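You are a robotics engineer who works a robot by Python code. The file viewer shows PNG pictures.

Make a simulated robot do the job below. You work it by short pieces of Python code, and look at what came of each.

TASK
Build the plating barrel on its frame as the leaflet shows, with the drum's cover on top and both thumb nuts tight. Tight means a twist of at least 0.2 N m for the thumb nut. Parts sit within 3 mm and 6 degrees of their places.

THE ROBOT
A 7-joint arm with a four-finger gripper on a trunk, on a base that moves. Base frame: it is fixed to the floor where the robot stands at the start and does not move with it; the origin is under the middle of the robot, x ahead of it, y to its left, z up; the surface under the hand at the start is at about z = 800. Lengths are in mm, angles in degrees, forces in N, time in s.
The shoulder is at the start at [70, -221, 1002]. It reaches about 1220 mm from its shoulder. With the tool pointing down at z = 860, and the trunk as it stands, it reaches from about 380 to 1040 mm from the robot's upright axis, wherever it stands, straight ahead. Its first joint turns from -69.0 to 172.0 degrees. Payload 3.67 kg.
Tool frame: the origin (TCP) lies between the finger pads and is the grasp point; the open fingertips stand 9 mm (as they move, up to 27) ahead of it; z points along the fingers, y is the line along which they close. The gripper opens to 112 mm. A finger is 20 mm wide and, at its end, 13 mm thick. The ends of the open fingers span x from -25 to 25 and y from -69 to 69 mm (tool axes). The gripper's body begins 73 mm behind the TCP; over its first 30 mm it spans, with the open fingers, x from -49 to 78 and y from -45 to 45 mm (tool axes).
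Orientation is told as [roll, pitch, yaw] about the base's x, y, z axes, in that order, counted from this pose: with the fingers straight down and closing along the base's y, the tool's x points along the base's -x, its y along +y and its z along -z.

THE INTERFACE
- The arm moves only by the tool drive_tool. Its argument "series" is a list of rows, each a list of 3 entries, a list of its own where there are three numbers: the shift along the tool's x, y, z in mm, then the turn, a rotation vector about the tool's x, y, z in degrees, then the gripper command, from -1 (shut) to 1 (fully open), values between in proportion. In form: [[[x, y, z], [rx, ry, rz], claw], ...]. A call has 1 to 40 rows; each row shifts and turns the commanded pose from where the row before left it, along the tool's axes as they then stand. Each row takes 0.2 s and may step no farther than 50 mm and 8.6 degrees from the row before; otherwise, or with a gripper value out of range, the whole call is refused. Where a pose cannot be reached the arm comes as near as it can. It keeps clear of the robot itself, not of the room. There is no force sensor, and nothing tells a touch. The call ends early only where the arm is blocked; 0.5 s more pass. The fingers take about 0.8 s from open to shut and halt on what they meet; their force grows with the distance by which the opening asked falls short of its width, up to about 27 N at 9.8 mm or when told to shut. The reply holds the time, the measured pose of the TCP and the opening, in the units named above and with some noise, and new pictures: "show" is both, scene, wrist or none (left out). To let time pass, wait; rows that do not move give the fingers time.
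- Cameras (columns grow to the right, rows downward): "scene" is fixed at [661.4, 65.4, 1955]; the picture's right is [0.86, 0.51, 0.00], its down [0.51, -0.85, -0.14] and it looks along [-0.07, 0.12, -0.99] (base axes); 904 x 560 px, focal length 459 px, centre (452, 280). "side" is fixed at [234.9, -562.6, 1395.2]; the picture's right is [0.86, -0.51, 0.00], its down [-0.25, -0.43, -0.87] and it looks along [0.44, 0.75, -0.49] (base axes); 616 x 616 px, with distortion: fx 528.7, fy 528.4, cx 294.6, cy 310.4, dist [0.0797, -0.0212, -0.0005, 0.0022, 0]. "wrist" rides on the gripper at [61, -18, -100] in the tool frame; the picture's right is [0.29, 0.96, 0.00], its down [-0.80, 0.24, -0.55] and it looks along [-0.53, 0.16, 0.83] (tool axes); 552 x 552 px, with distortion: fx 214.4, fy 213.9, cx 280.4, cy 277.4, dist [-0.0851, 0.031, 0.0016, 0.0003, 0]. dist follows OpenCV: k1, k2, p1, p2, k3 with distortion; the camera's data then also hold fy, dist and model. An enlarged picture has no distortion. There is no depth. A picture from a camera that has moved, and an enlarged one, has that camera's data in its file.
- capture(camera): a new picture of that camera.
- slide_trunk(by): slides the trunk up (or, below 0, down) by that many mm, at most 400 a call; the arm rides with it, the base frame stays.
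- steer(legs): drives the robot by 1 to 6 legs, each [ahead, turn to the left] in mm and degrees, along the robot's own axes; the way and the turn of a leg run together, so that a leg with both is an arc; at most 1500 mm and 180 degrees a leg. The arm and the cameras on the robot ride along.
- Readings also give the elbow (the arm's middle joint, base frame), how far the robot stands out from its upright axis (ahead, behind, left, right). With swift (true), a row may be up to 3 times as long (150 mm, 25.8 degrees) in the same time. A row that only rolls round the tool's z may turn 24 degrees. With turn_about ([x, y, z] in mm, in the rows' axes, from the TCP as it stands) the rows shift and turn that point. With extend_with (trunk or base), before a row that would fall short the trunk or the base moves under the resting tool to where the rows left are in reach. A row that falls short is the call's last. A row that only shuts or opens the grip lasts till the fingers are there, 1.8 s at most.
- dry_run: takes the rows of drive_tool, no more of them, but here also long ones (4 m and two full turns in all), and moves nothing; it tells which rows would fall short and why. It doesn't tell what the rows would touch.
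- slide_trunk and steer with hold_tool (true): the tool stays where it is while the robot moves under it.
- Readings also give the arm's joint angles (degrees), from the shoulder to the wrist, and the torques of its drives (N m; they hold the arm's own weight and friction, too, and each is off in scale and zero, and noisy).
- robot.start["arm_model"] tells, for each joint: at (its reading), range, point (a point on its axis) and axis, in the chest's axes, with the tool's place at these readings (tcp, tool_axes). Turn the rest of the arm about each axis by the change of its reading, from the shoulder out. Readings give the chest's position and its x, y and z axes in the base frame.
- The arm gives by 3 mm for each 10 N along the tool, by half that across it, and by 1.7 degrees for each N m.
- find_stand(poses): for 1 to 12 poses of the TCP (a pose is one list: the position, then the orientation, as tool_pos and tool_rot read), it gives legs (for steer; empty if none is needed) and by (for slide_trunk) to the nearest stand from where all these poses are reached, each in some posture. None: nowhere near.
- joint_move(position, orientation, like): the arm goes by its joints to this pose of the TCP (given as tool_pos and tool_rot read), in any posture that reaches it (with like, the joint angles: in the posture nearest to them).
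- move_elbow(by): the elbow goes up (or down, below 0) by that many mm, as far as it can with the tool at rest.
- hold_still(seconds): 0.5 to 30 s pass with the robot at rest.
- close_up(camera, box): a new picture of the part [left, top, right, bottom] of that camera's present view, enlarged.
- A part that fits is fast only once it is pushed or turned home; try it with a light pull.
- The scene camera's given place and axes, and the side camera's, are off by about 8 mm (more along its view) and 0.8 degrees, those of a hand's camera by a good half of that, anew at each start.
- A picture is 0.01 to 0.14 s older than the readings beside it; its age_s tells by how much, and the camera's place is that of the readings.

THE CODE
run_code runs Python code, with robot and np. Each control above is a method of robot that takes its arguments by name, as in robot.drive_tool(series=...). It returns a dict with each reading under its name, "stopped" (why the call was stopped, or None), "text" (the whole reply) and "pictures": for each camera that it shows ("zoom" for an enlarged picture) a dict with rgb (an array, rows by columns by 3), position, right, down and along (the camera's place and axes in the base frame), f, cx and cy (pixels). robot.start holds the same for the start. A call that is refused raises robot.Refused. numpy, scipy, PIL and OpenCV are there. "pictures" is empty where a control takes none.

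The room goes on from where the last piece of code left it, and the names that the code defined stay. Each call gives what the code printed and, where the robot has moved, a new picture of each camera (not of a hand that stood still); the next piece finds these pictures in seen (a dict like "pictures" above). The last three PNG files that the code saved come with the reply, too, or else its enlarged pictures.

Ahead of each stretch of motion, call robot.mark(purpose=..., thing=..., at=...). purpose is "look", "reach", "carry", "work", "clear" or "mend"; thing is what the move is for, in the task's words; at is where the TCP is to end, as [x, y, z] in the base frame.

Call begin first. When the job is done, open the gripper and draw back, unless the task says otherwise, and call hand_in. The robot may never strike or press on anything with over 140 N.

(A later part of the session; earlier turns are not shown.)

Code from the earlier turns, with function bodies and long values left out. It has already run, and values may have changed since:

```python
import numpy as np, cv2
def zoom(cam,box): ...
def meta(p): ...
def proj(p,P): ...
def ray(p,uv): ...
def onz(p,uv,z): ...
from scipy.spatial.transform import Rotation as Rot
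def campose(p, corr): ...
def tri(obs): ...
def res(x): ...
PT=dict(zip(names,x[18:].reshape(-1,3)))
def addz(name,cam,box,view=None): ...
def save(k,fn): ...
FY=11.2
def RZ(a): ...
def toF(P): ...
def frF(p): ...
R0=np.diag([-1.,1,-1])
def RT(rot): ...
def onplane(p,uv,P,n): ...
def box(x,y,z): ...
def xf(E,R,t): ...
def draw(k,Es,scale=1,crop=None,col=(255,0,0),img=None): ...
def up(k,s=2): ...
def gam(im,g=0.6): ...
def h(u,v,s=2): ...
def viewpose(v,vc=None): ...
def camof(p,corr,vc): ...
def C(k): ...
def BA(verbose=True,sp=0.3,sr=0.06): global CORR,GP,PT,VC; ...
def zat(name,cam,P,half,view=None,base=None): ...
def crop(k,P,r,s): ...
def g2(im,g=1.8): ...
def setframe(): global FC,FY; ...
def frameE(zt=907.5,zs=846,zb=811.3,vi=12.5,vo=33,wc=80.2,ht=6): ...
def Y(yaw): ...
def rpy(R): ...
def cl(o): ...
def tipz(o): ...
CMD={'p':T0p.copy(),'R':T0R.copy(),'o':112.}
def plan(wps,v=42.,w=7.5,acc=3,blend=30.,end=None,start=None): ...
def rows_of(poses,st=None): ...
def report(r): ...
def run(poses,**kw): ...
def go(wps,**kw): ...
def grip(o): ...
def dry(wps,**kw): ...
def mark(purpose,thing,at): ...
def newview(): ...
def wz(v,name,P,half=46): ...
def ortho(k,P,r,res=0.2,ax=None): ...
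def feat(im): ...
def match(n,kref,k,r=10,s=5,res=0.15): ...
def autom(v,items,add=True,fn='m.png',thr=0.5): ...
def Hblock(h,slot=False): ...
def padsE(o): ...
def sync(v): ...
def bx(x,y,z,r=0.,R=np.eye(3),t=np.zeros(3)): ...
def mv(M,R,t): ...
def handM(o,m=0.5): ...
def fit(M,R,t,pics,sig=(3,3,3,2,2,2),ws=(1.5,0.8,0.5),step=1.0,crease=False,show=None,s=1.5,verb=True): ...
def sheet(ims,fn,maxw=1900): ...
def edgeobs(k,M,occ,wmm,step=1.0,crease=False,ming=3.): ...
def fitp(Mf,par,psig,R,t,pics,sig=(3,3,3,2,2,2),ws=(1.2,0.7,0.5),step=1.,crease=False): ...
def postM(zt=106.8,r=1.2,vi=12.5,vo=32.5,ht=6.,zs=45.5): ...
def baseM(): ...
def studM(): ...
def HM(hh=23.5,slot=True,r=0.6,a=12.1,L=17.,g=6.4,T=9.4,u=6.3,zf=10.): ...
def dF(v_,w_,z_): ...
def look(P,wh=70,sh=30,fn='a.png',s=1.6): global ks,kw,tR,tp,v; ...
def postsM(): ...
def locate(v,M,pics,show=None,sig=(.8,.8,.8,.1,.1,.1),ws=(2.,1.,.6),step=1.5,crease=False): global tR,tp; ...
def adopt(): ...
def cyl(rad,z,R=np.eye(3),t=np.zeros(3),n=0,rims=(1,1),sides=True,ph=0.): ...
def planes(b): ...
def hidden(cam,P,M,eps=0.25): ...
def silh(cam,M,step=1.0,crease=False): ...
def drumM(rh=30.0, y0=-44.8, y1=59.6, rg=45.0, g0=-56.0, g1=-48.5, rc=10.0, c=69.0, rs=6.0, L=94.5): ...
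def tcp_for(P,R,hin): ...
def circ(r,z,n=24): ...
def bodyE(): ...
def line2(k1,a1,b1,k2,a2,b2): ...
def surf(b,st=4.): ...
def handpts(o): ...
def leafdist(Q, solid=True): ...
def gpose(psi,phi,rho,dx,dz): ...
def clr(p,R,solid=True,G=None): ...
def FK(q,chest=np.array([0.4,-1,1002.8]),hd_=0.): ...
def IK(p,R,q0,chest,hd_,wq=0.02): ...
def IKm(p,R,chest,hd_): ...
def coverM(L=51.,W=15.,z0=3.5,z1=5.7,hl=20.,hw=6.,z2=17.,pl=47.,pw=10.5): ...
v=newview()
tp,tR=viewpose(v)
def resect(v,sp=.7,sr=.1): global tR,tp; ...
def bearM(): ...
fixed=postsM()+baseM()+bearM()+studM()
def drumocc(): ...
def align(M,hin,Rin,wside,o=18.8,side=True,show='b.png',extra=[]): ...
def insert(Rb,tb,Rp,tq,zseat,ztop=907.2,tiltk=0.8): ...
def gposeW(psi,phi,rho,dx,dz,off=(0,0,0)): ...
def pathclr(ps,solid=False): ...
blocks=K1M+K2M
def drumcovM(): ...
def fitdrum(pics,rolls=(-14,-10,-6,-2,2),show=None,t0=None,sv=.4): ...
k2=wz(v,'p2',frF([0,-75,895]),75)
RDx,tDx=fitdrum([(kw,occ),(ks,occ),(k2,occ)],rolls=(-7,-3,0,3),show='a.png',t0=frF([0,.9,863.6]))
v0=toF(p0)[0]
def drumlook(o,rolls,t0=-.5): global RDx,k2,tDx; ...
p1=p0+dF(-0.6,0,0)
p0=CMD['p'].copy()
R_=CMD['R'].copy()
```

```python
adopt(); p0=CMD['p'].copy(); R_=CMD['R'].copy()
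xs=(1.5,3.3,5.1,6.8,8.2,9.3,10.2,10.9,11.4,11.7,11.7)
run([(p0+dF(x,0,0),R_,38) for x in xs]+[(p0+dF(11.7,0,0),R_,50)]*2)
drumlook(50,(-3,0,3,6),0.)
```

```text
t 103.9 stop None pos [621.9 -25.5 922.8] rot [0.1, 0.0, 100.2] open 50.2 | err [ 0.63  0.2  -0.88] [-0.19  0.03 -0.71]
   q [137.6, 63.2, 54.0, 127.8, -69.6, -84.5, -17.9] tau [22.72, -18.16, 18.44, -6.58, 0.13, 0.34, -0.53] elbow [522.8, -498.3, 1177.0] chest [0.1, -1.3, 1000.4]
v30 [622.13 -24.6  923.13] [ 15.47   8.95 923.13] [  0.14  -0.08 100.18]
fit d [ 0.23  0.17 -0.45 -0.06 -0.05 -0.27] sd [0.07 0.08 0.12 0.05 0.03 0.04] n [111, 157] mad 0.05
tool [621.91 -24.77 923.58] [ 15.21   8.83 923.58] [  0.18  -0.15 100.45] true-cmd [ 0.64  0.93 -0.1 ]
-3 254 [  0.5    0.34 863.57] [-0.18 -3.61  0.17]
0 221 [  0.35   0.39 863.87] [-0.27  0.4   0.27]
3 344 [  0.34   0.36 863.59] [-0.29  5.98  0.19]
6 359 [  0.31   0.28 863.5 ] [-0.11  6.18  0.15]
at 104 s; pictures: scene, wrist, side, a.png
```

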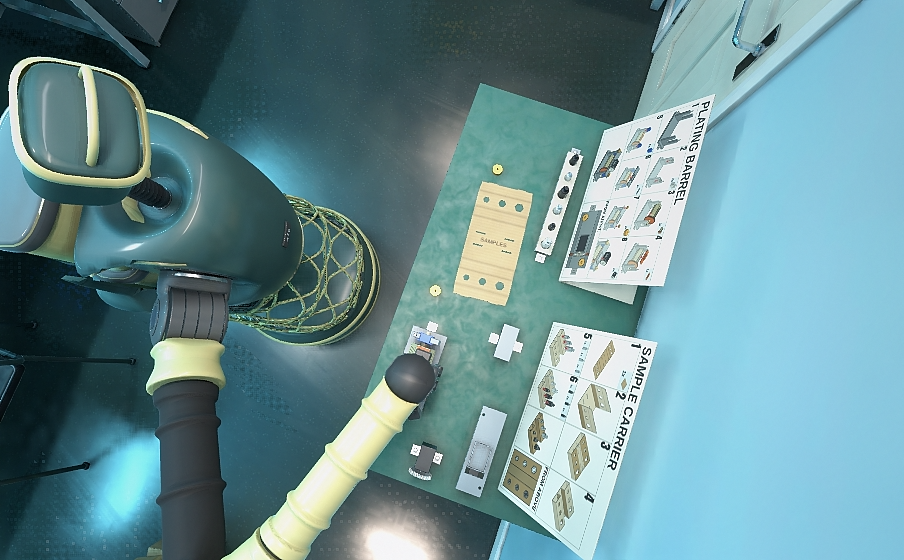

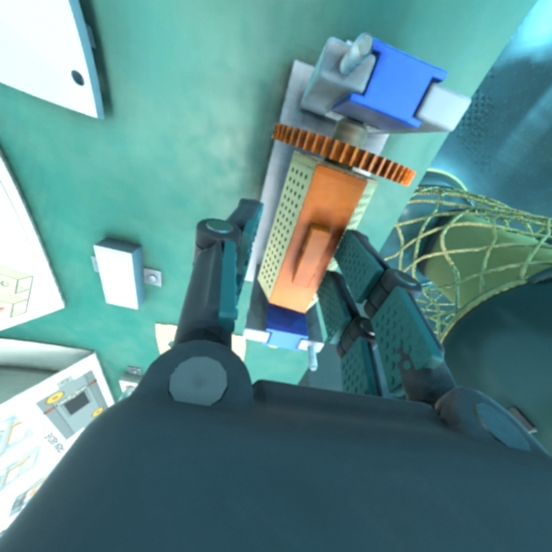

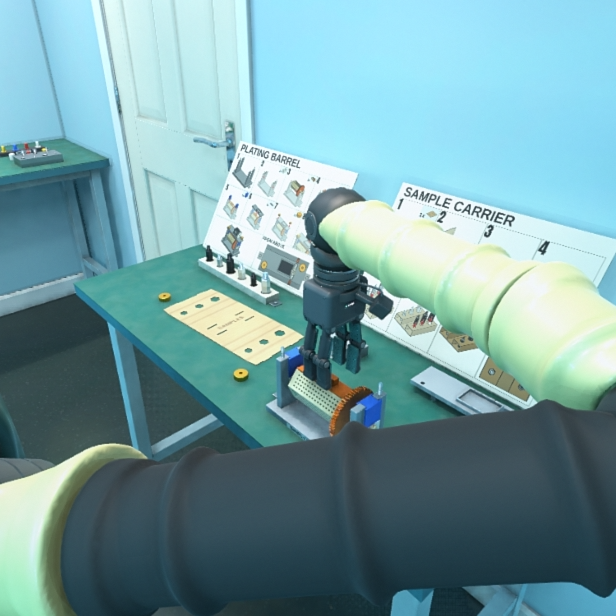

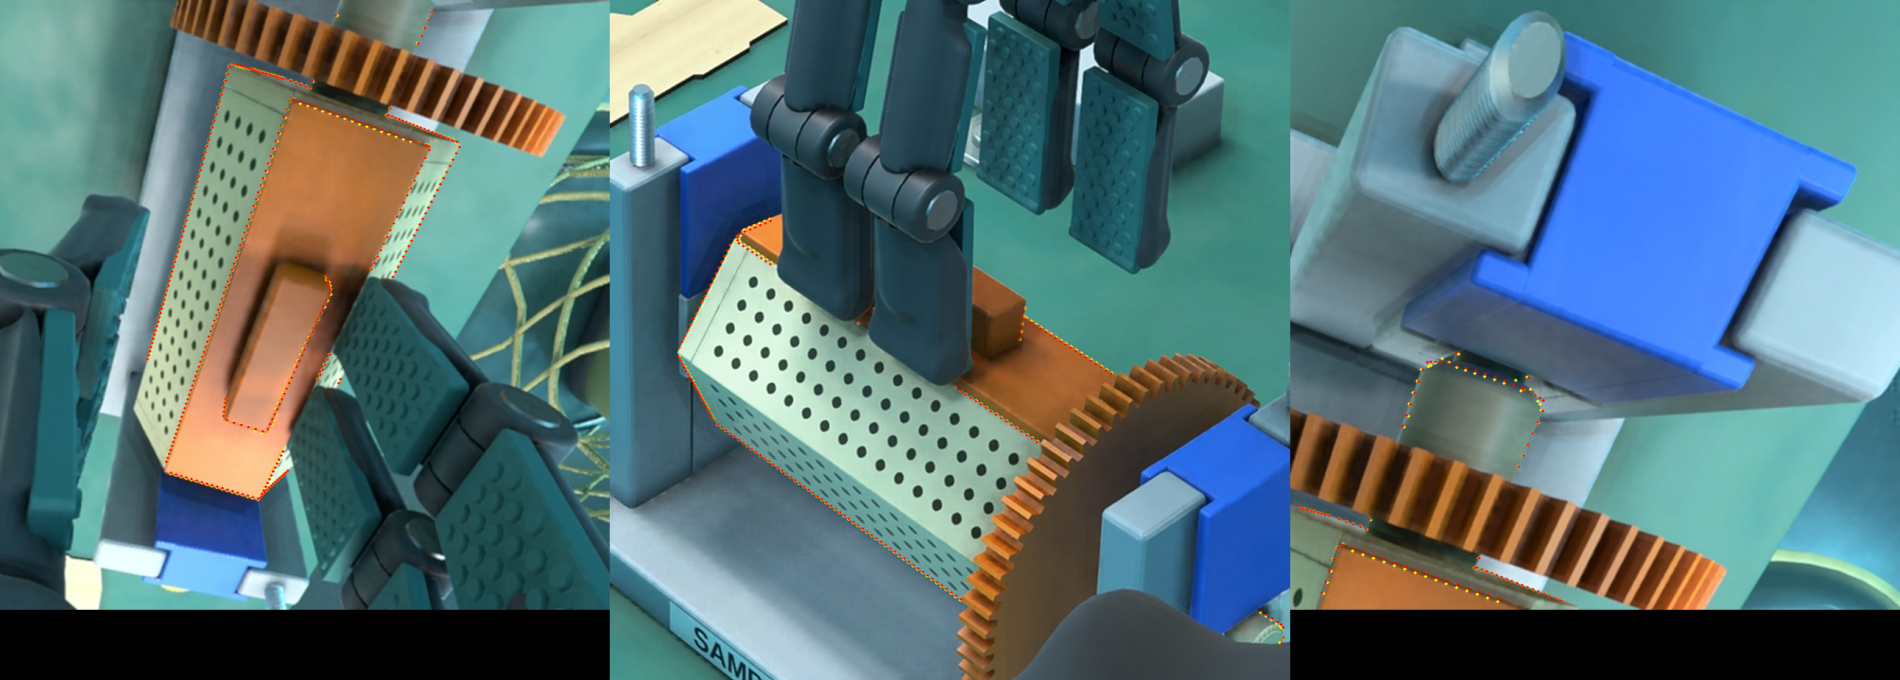

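```python
adopt(); p0=CMD['p'].copy(); R_=CMD['R'].copy(); v0=toF(p0)[0]
seq=[(11,46),(6,39),(1.5,33),(-2,30),(-4,30),(-5.5,30),(-6.8,30),(-7.8,30),(-8.6,30),(-9.2,30),(-9.6,30),(-9.6,30),(-9.6,44),(-9.6,44)]
run([(p0+dF(x-v0,0,0),R_,o) for x,o in seq])
drumlook(44,(-6,-3,0,3,6),-0.3)
```

```text
t 107.1 stop None pos [596.8 -31.5 923.5] rot [0.0, 0.3, 100.4] open 43.8 | err [-0.71 -2.2  -0.08] [-0.41 -0.26 -0.05]
   q [139.1, 64.1, 53.7, 131.1, -69.4, -84.8, -15.7] tau [21.34, -19.16, 17.94, -6.49, 0.09, 0.42, -0.56] elbow [515.6, -500.8, 1174.4] chest [0.1, -1.4, 1000.4]
v31 [596.67 -30.32 924.36] [-10.62   7.98 924.36] [ -0.12   0.19 100.48]
fit d [ 0.2  -0.01 -0.32 -0.13  0.14 -0.11] sd [0.06 0.06 0.15 0.05 0.03 0.02] n [122, 177] mad 0.07
tool [596.47 -30.31 924.68] [-10.81   8.03 924.68] [ -0.28   0.09 100.58] true-cmd [-1.05 -1.01  1.1 ]
-6 238 [ -1.05   0.37 864.59] [-0.24 -3.56  0.34]
-3 354 [ -0.92   0.27 863.93] [-0.06 -0.66  0.16]
0 353 [ -0.92   0.27 863.94] [-0.06 -0.64  0.16]
3 262 [ -0.53   0.73 863.88] [0.19 2.08 0.06]
6 263 [ -0.52   0.73 863.87] [0.22 2.12 0.07]
at 107 s; pictures: scene, wrist, side, a.png
```

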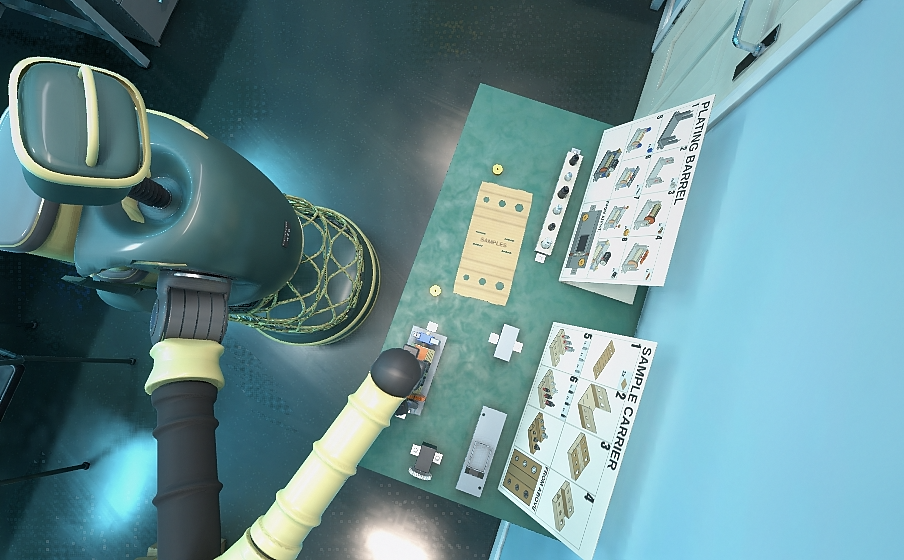

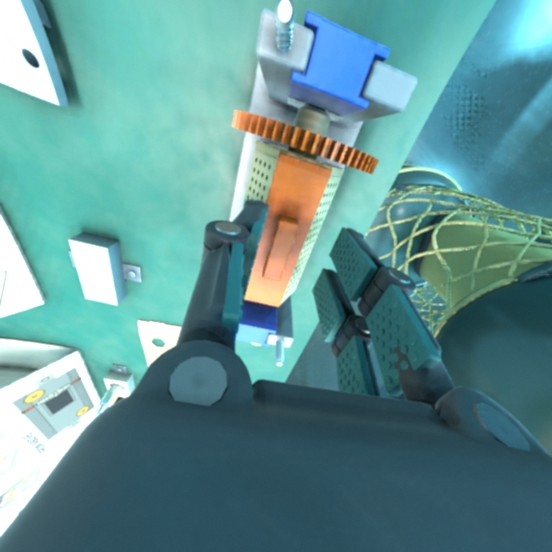

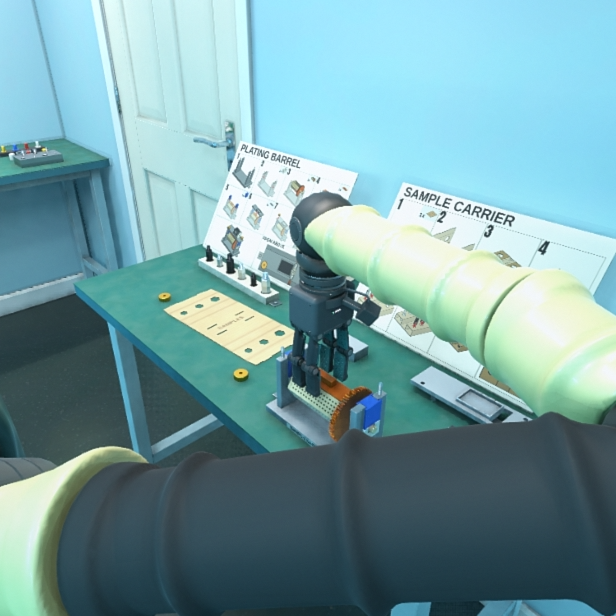

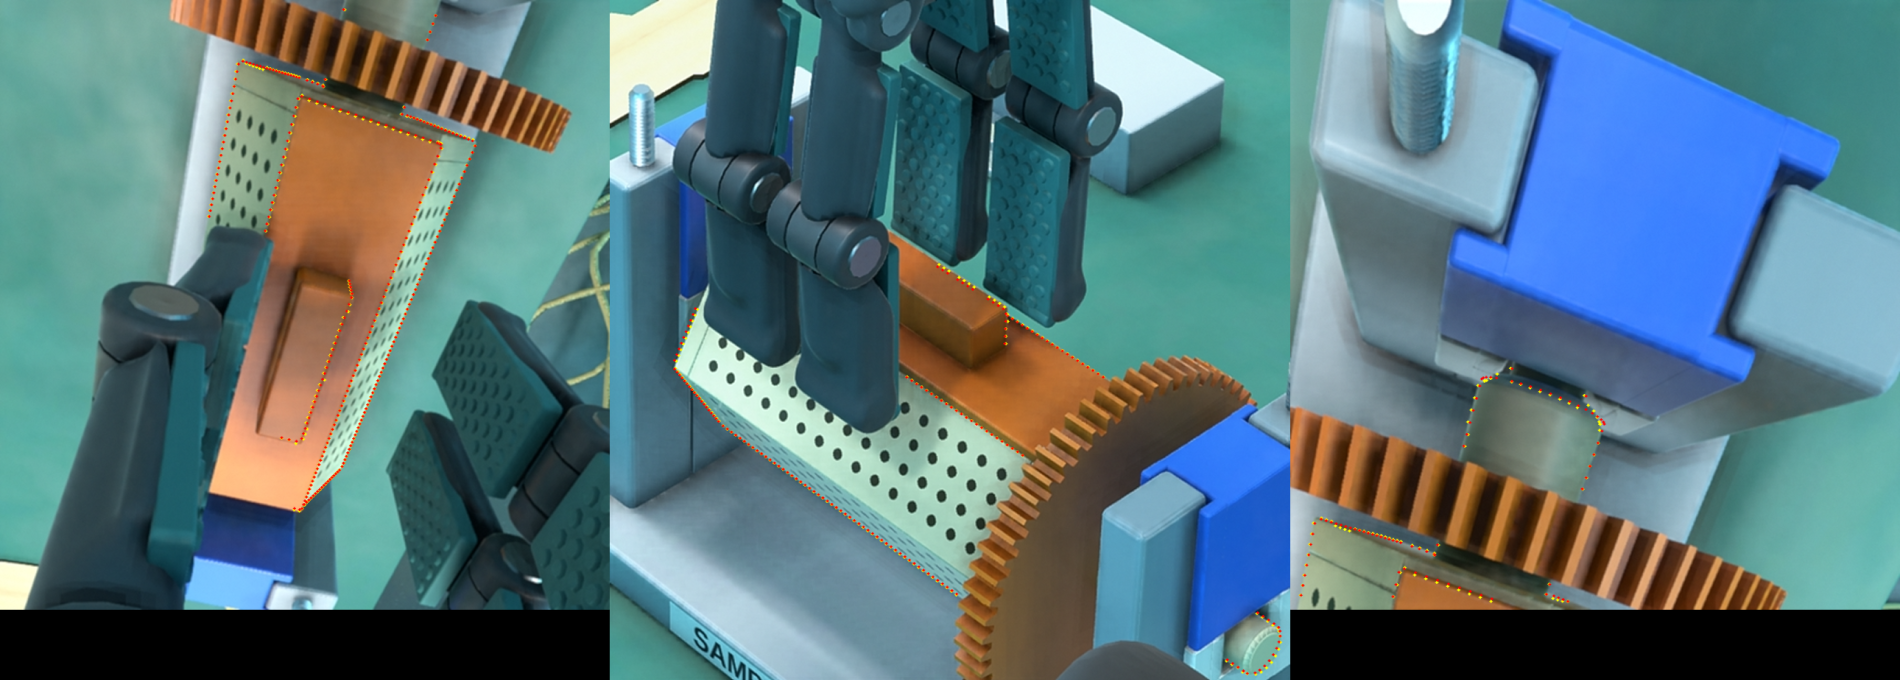

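```python
def plateM(L=100.,W=30.,th=8.,p0=-44.5,p1=16.,pw=21.,ph=8.,holes=True):
    # origin: middle of the underside; x away, y left
    M=[bx((-W,W),(-L,L),(0,th),.4)]
    M+=[bx((s*(pw-2.2),s*pw),(p0,p1),(th-1,th+ph),.5) for s in (-1,1)]+[bx((-pw,pw),(p0,p0+2.2),(th-1,th+ph),.5),bx((-pw,pw),(p1-2.2,p1),(th-1,th+ph),.5)]
    return M
c=np.mean([PT['pl%d'%i] for i in range(1,5)],0); print(toF(c),toF(PT['ph1'])-toF(c),toF(PT['ph2'])-toF(c))
for a,b in [((509,248),(277,205)),((599,281),(331,167)),((555,418),(461,231)),((463,383),(407,279))]: print('rim',toF(tri({'s_plate':a,'d_plate':b}))-toF(c))
for a in [(449,413),(545,450)]: print('window',toF(onz(C('s_plate'),a,c[2]))-toF(c))
print('window',toF(onz(C('d_plate'),(438,308),c[2]))-toF(c),toF(onz(C('d_plate'),(494,260),c[2]))-toF(c),toF(onz(C('d_plate'),(403,289),c[2]))-toF(c))
print('legs',[toF(onz(C('d_plate'),a,800))-toF(c) for a in [(180,207),(196,217),(438,358),(459,370)]])
lpar,RP,tP=fitp(plateM,dict(L=100.,W=30.,th=8.,p0=-44.5,p1=16.,pw=21.,ph=8.),dict(L=.6,W=.6,th=1.5,p0=1.5,p1=1.5,pw=1.,ph=1.5),RZ(FY),c-[0,0,8],[('s_plate',[]),('d_plate',[]),('s_pl2',[])],sig=(2,2,1,.1,.1,1),ws=(1.5,1,.6),step=1.5)
print(toF(tP),Rot.from_matrix(RZ(FY).T@RP).as_rotvec(degrees=True))
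_=fit(plateM(**lpar),RP,tP,[('s_pl2',[]),('d_plate',[])],ws=(.6,),step=2,show='a.png',s=1.3)
for a,b in [((223,266),(207,353)),((297,292),(262,311)),((258,414),(390,386)),((181,389),(337,436))]: print('motor',toF(tri({'s_plate':a,'d_plate':b})))
```

```text
[ 210.47 -125.15  820.87] [-22.68  80.28   0.17] [ 22.5  -80.     0.22]
rim [-21.13  16.56   5.54]
rim [20.93 16.58  3.53]
rim [ 21.08 -44.13   6.1 ]
rim [-21.36 -44.36   5.19]
window [-22.61 -59.33   0.  ]
window [ 22.25 -59.82  -0.  ]
window [-21.3  -59.47   0.  ] [ 21.97 -59.6    0.  ] [-21.74 -44.17   0.  ]
legs [array([-23.74,  59.74, -20.87]), array([-24.11,  51.02, -20.87]), array([-24.01, -65.44, -20.87]), array([-23.89, -74.58, -20.87])]
{'L': 99.77, 'W': 29.83, 'th': 8.17, 'p0': -43.75, 'p1': 15.5, 'pw': 20.33, 'ph': 7.83} 0.7246368928224511
[ 210.3  -125.18  813.49] [ 0.06 -0.16  0.15]
fit d [ 0.04 -0.03 -0.09 -0.04 -0.01 -0.03] sd [0.03 0.03 0.03 0.03 0.05 0.03] n [337, 314] mad 0.08
motor [  72.45 -153.09  848.02]
motor [ 106.72 -153.06  847.78]
motor [ 108.07 -206.45  847.31]
motor [  72.96 -207.54  846.93]
at 107 s; pictures: a.png
```

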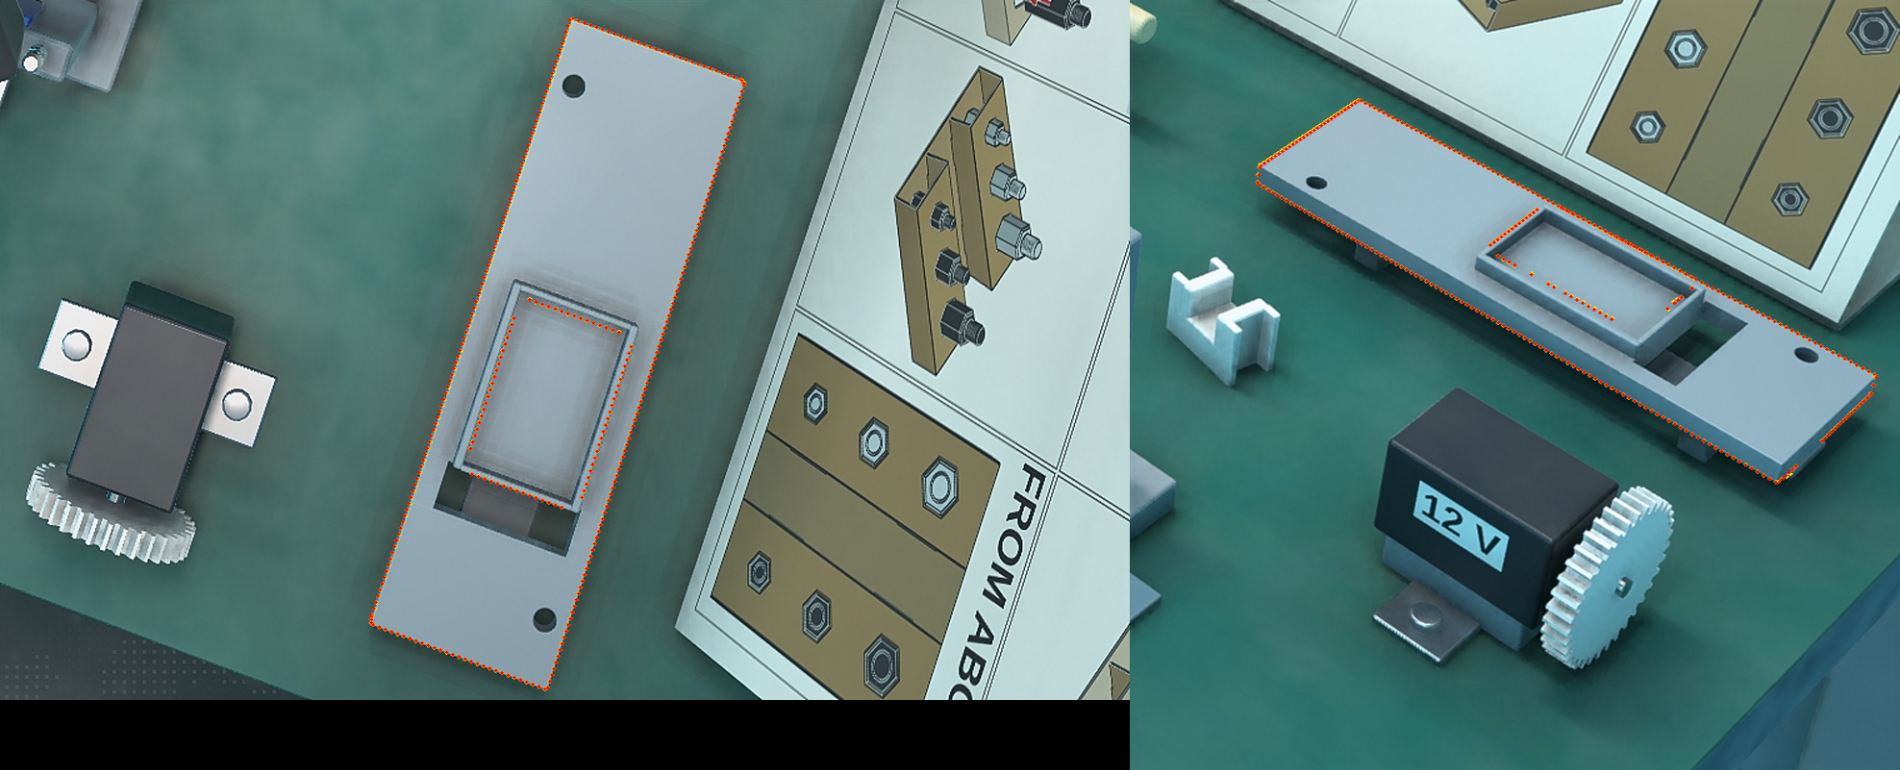

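```python
lpar=dict(L=99.9,W=29.9,th=8.,p0=-44.3,p1=16.6,pw=21.1,ph=5.5); tP[2]=813.3
adopt(); p0=CMD['p'].copy(); yP=FY+90.15; G=tP+dF(0,-2,0); G[2]=832.6
mark('reach','top plate',G)
ps=plan([(p0+[0,0,62],None,50,25),(G+dF(-45,25,135),Y(yP),78),(G+[0,0,55],None,78),(G,None,76,22)],blend=26)
print(robot.dry_run(series=rows_of(ps))['text']); run(ps)
look(tP+[0,0,8],wh=120,sh=70,fn=None); k2=wz(v,'end',tP+RP@[0,-75,8],80)
hand=mv(handM(76),tR,tp)
Rb,tb=fit(plateM(**lpar),RP,tP,[(kw,hand),(k2,hand)],sig=(2,2,1.5,.2,.2,.5),ws=(2.5,1.5,.6),step=1.5,show='a.png')
print('plate in tool',tR.T@(tb-tp),Rot.from_matrix((tR@R0@RZ(-90)).T@Rb).as_rotvec(degrees=True))
zat('s_dr4','scene',frF([0,0,880]),48); RDx,tDx=fitdrum([('s_dr4',fixed+blocks)],rolls=(-6,0,6),t0=frF([-.5,.4,863.8]),show='b.png')
```

```text
every row is in reach
t 110.4 stop None pos [ 839.6 -122.8  829.9] rot [0.1, 0.3, 100.5] open 76.7 | err [ 1.03  0.03 -2.7 ] [-0.31  0.04 -0.18]
   q [126.4, 65.1, 48.9, 102.3, -77.3, -80.2, -44.4] tau [27.81, -18.89, 20.75, -4.19, 0.04, 0.38, -0.49] elbow [546.0, -498.1, 1128.2] chest [-0.0, -0.4, 1001.8]
v32 [ 839.22 -122.48  830.27] [ 211.01 -126.96  830.27] [  0.14   0.07 100.43]
fit d [-0.53 -0.6   0.07 -0.17 -0.36 -0.04] sd [0.04 0.05 0.09 0.08 0.15 0.04] n [258, 50] mad 0.04
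plate in tool [-1.2   1.2  16.91] [-0.04 -0.67  0.21]
-6 225 [ -0.68   0.16 863.93] [-0.08 -4.6   0.06]
0 379 [ -0.73   0.15 863.87] [-0.07 -0.93 -0.04]
6 279 [ -0.6    0.15 863.83] [-0.07  6.98  0.06]
at 110 s; pictures: scene, wrist, side, a.png, b.png
```

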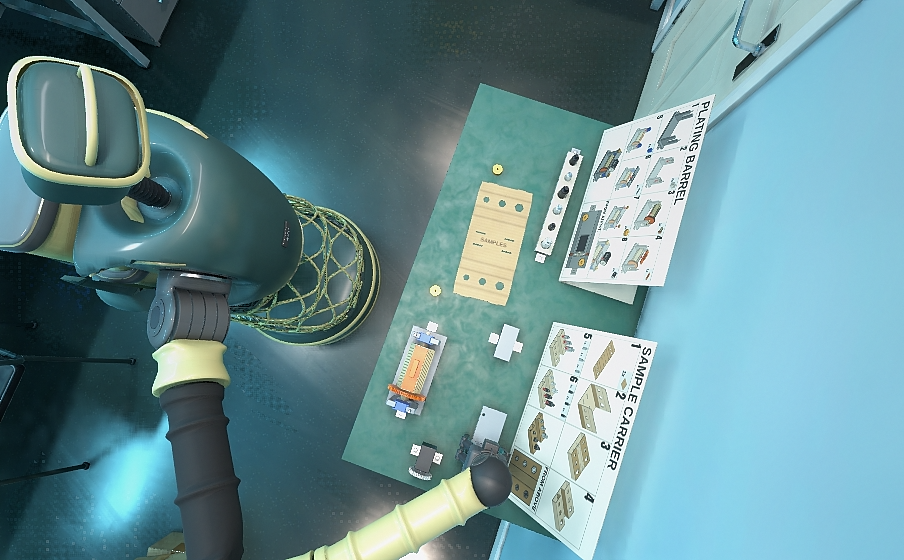

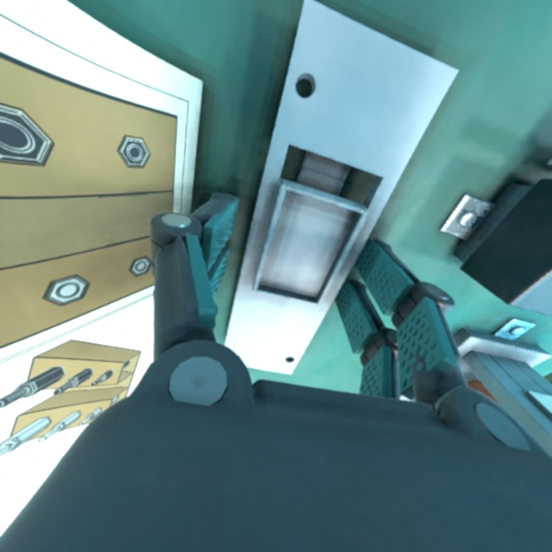

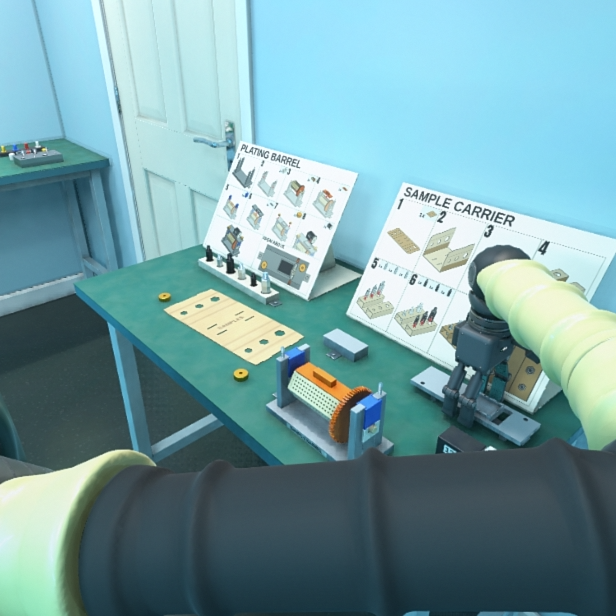

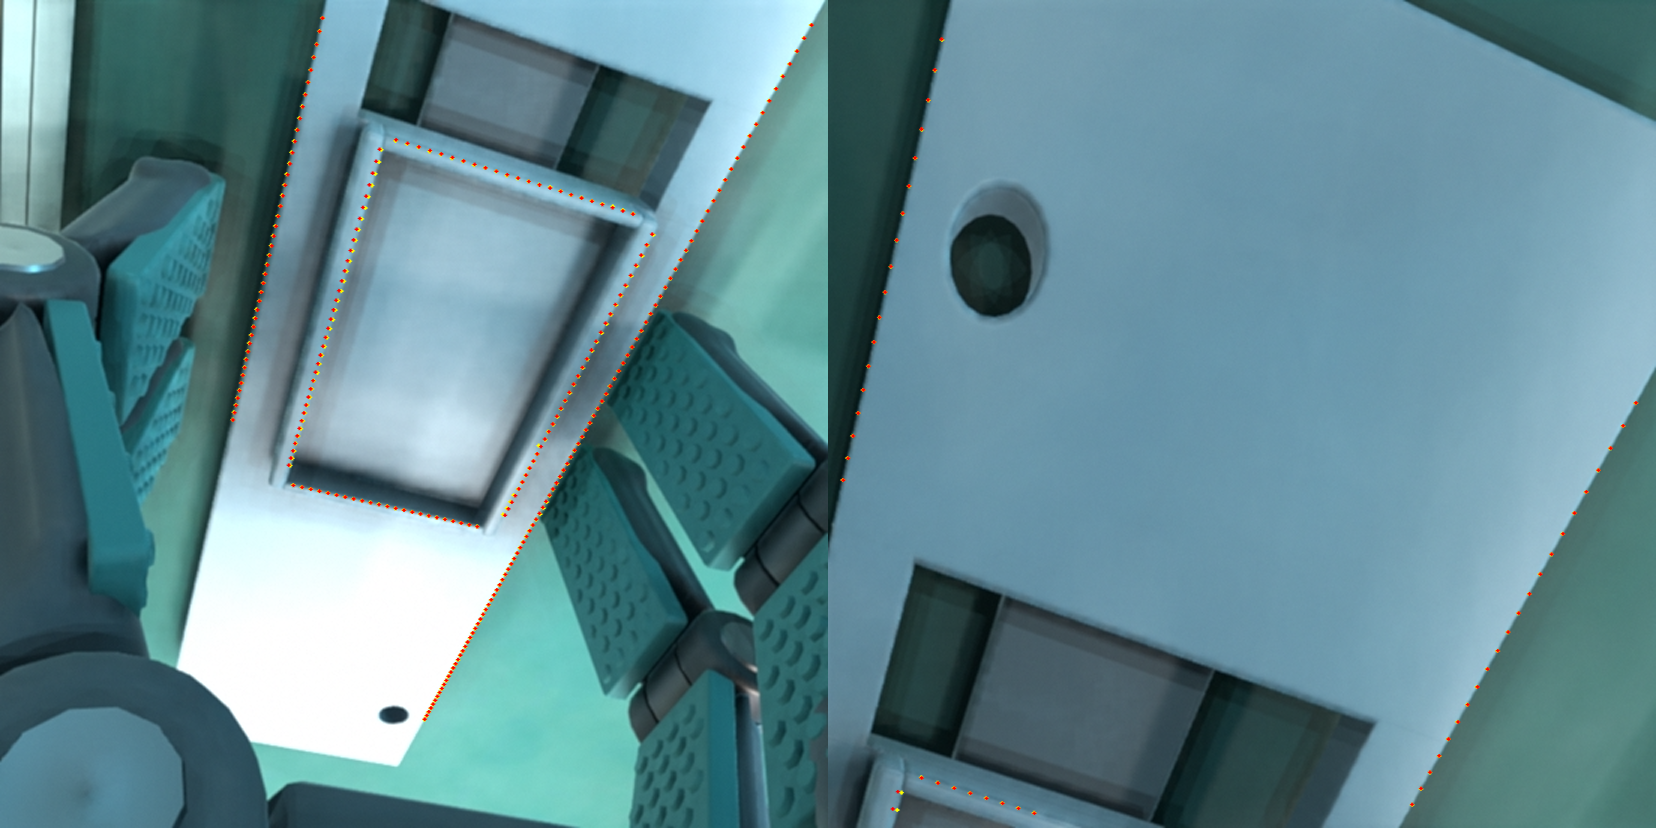

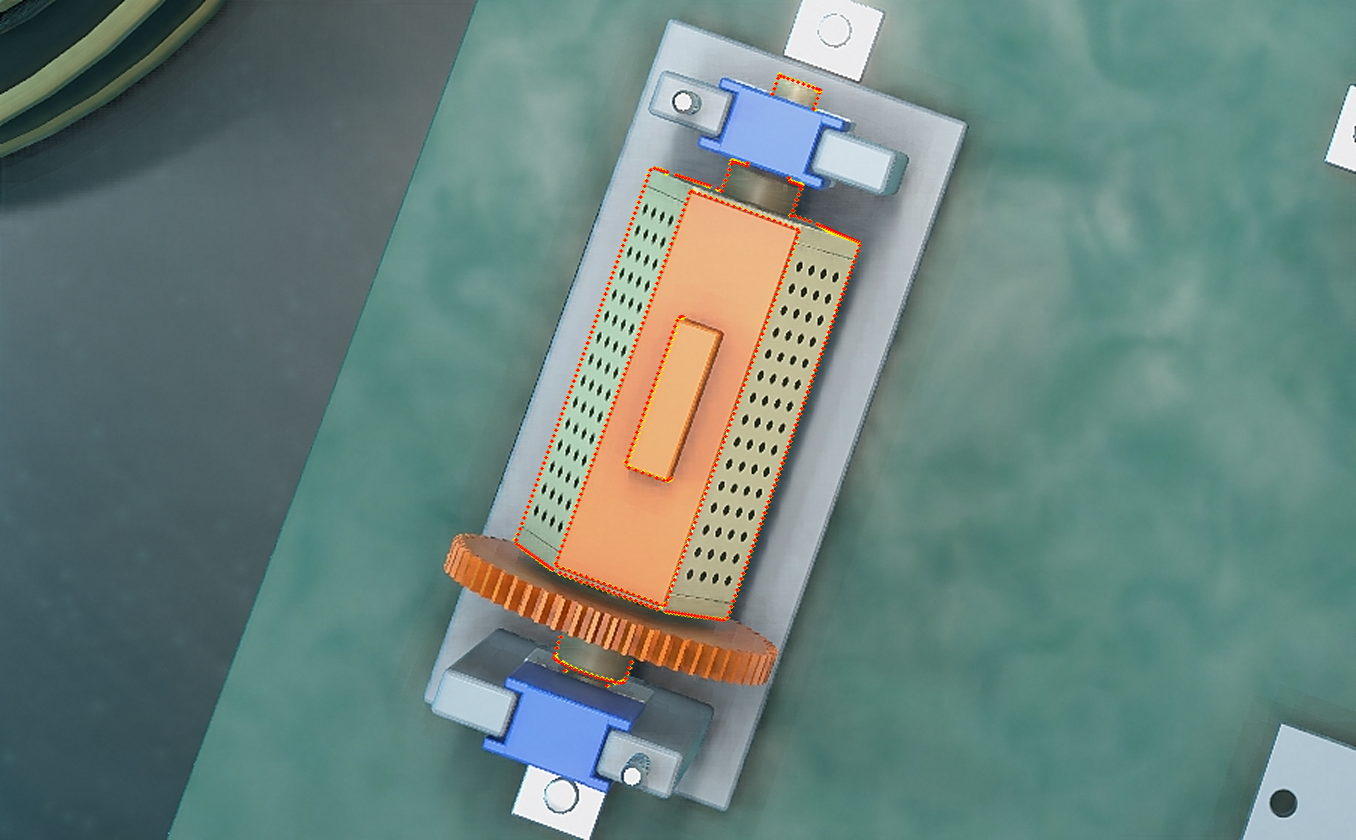

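```python
adopt(); p0=tp+tR@[0,1.2,-1.2]; Rg=Rb@RZ(90)@R0; Rg=Y(np.degrees(np.arctan2(Rb[1,0],Rb[0,0]))+90)
run([(p0,Rg,68),(p0,Rg,0)])
hp=Rg.T@(tb-p0); Rpin=R0@RZ(-90); print(hp)
Rt=Y(FY+90); T=tcp_for(frF([0,0,932.5]),Rt,hp)
mark('carry','top plate onto the studs',T-[0,0,25])
go([(p0+[0,0,95],None,None),(T+dF(60,-35,36),Rt,None),(T+[0,0,22],None,None,20),(T,None,None,12)],blend=22)
look(frF([0,-80,935]),wh=80,sh=40)
```

```text
t 111.5 stop None pos [ 838.7 -123.9  831.5] rot [0.1, 0.1, 100.8] open 60.2 | err [ 0.65 -1.2   0.02] [-0.12  0.08  0.16]
   q [126.6, 65.2, 48.8, 102.5, -77.2, -80.2, -44.7] tau [27.76, -18.6, 20.42, -4.64, 0.1, 0.19, -0.61] elbow [542.4, -495.6, 1129.0] chest [-0.2, -0.4, 1001.8]
[-1.18  0.04 18.11]
t 115.0 stop None pos [608.3 -39.6 951.9] rot [0.1, 0.0, 100.8] open 60.2 | err [-0.52 -2.22  1.29] [-0.02  0.1   0.27]
   q [140.4, 65.0, 55.2, 128.8, -67.2, -87.8, -18.5] tau [21.36, -19.77, 18.46, -7.02, 0.05, 0.42, -0.55] elbow [512.9, -509.2, 1177.8] chest [1.5, -1.0, 1001.3]
v33 [607.94 -38.51 951.34] [ -1.03  -2.13 951.34] [  0.21  -0.16 100.81]
at 115 s; pictures: scene, wrist, side, a.png
```

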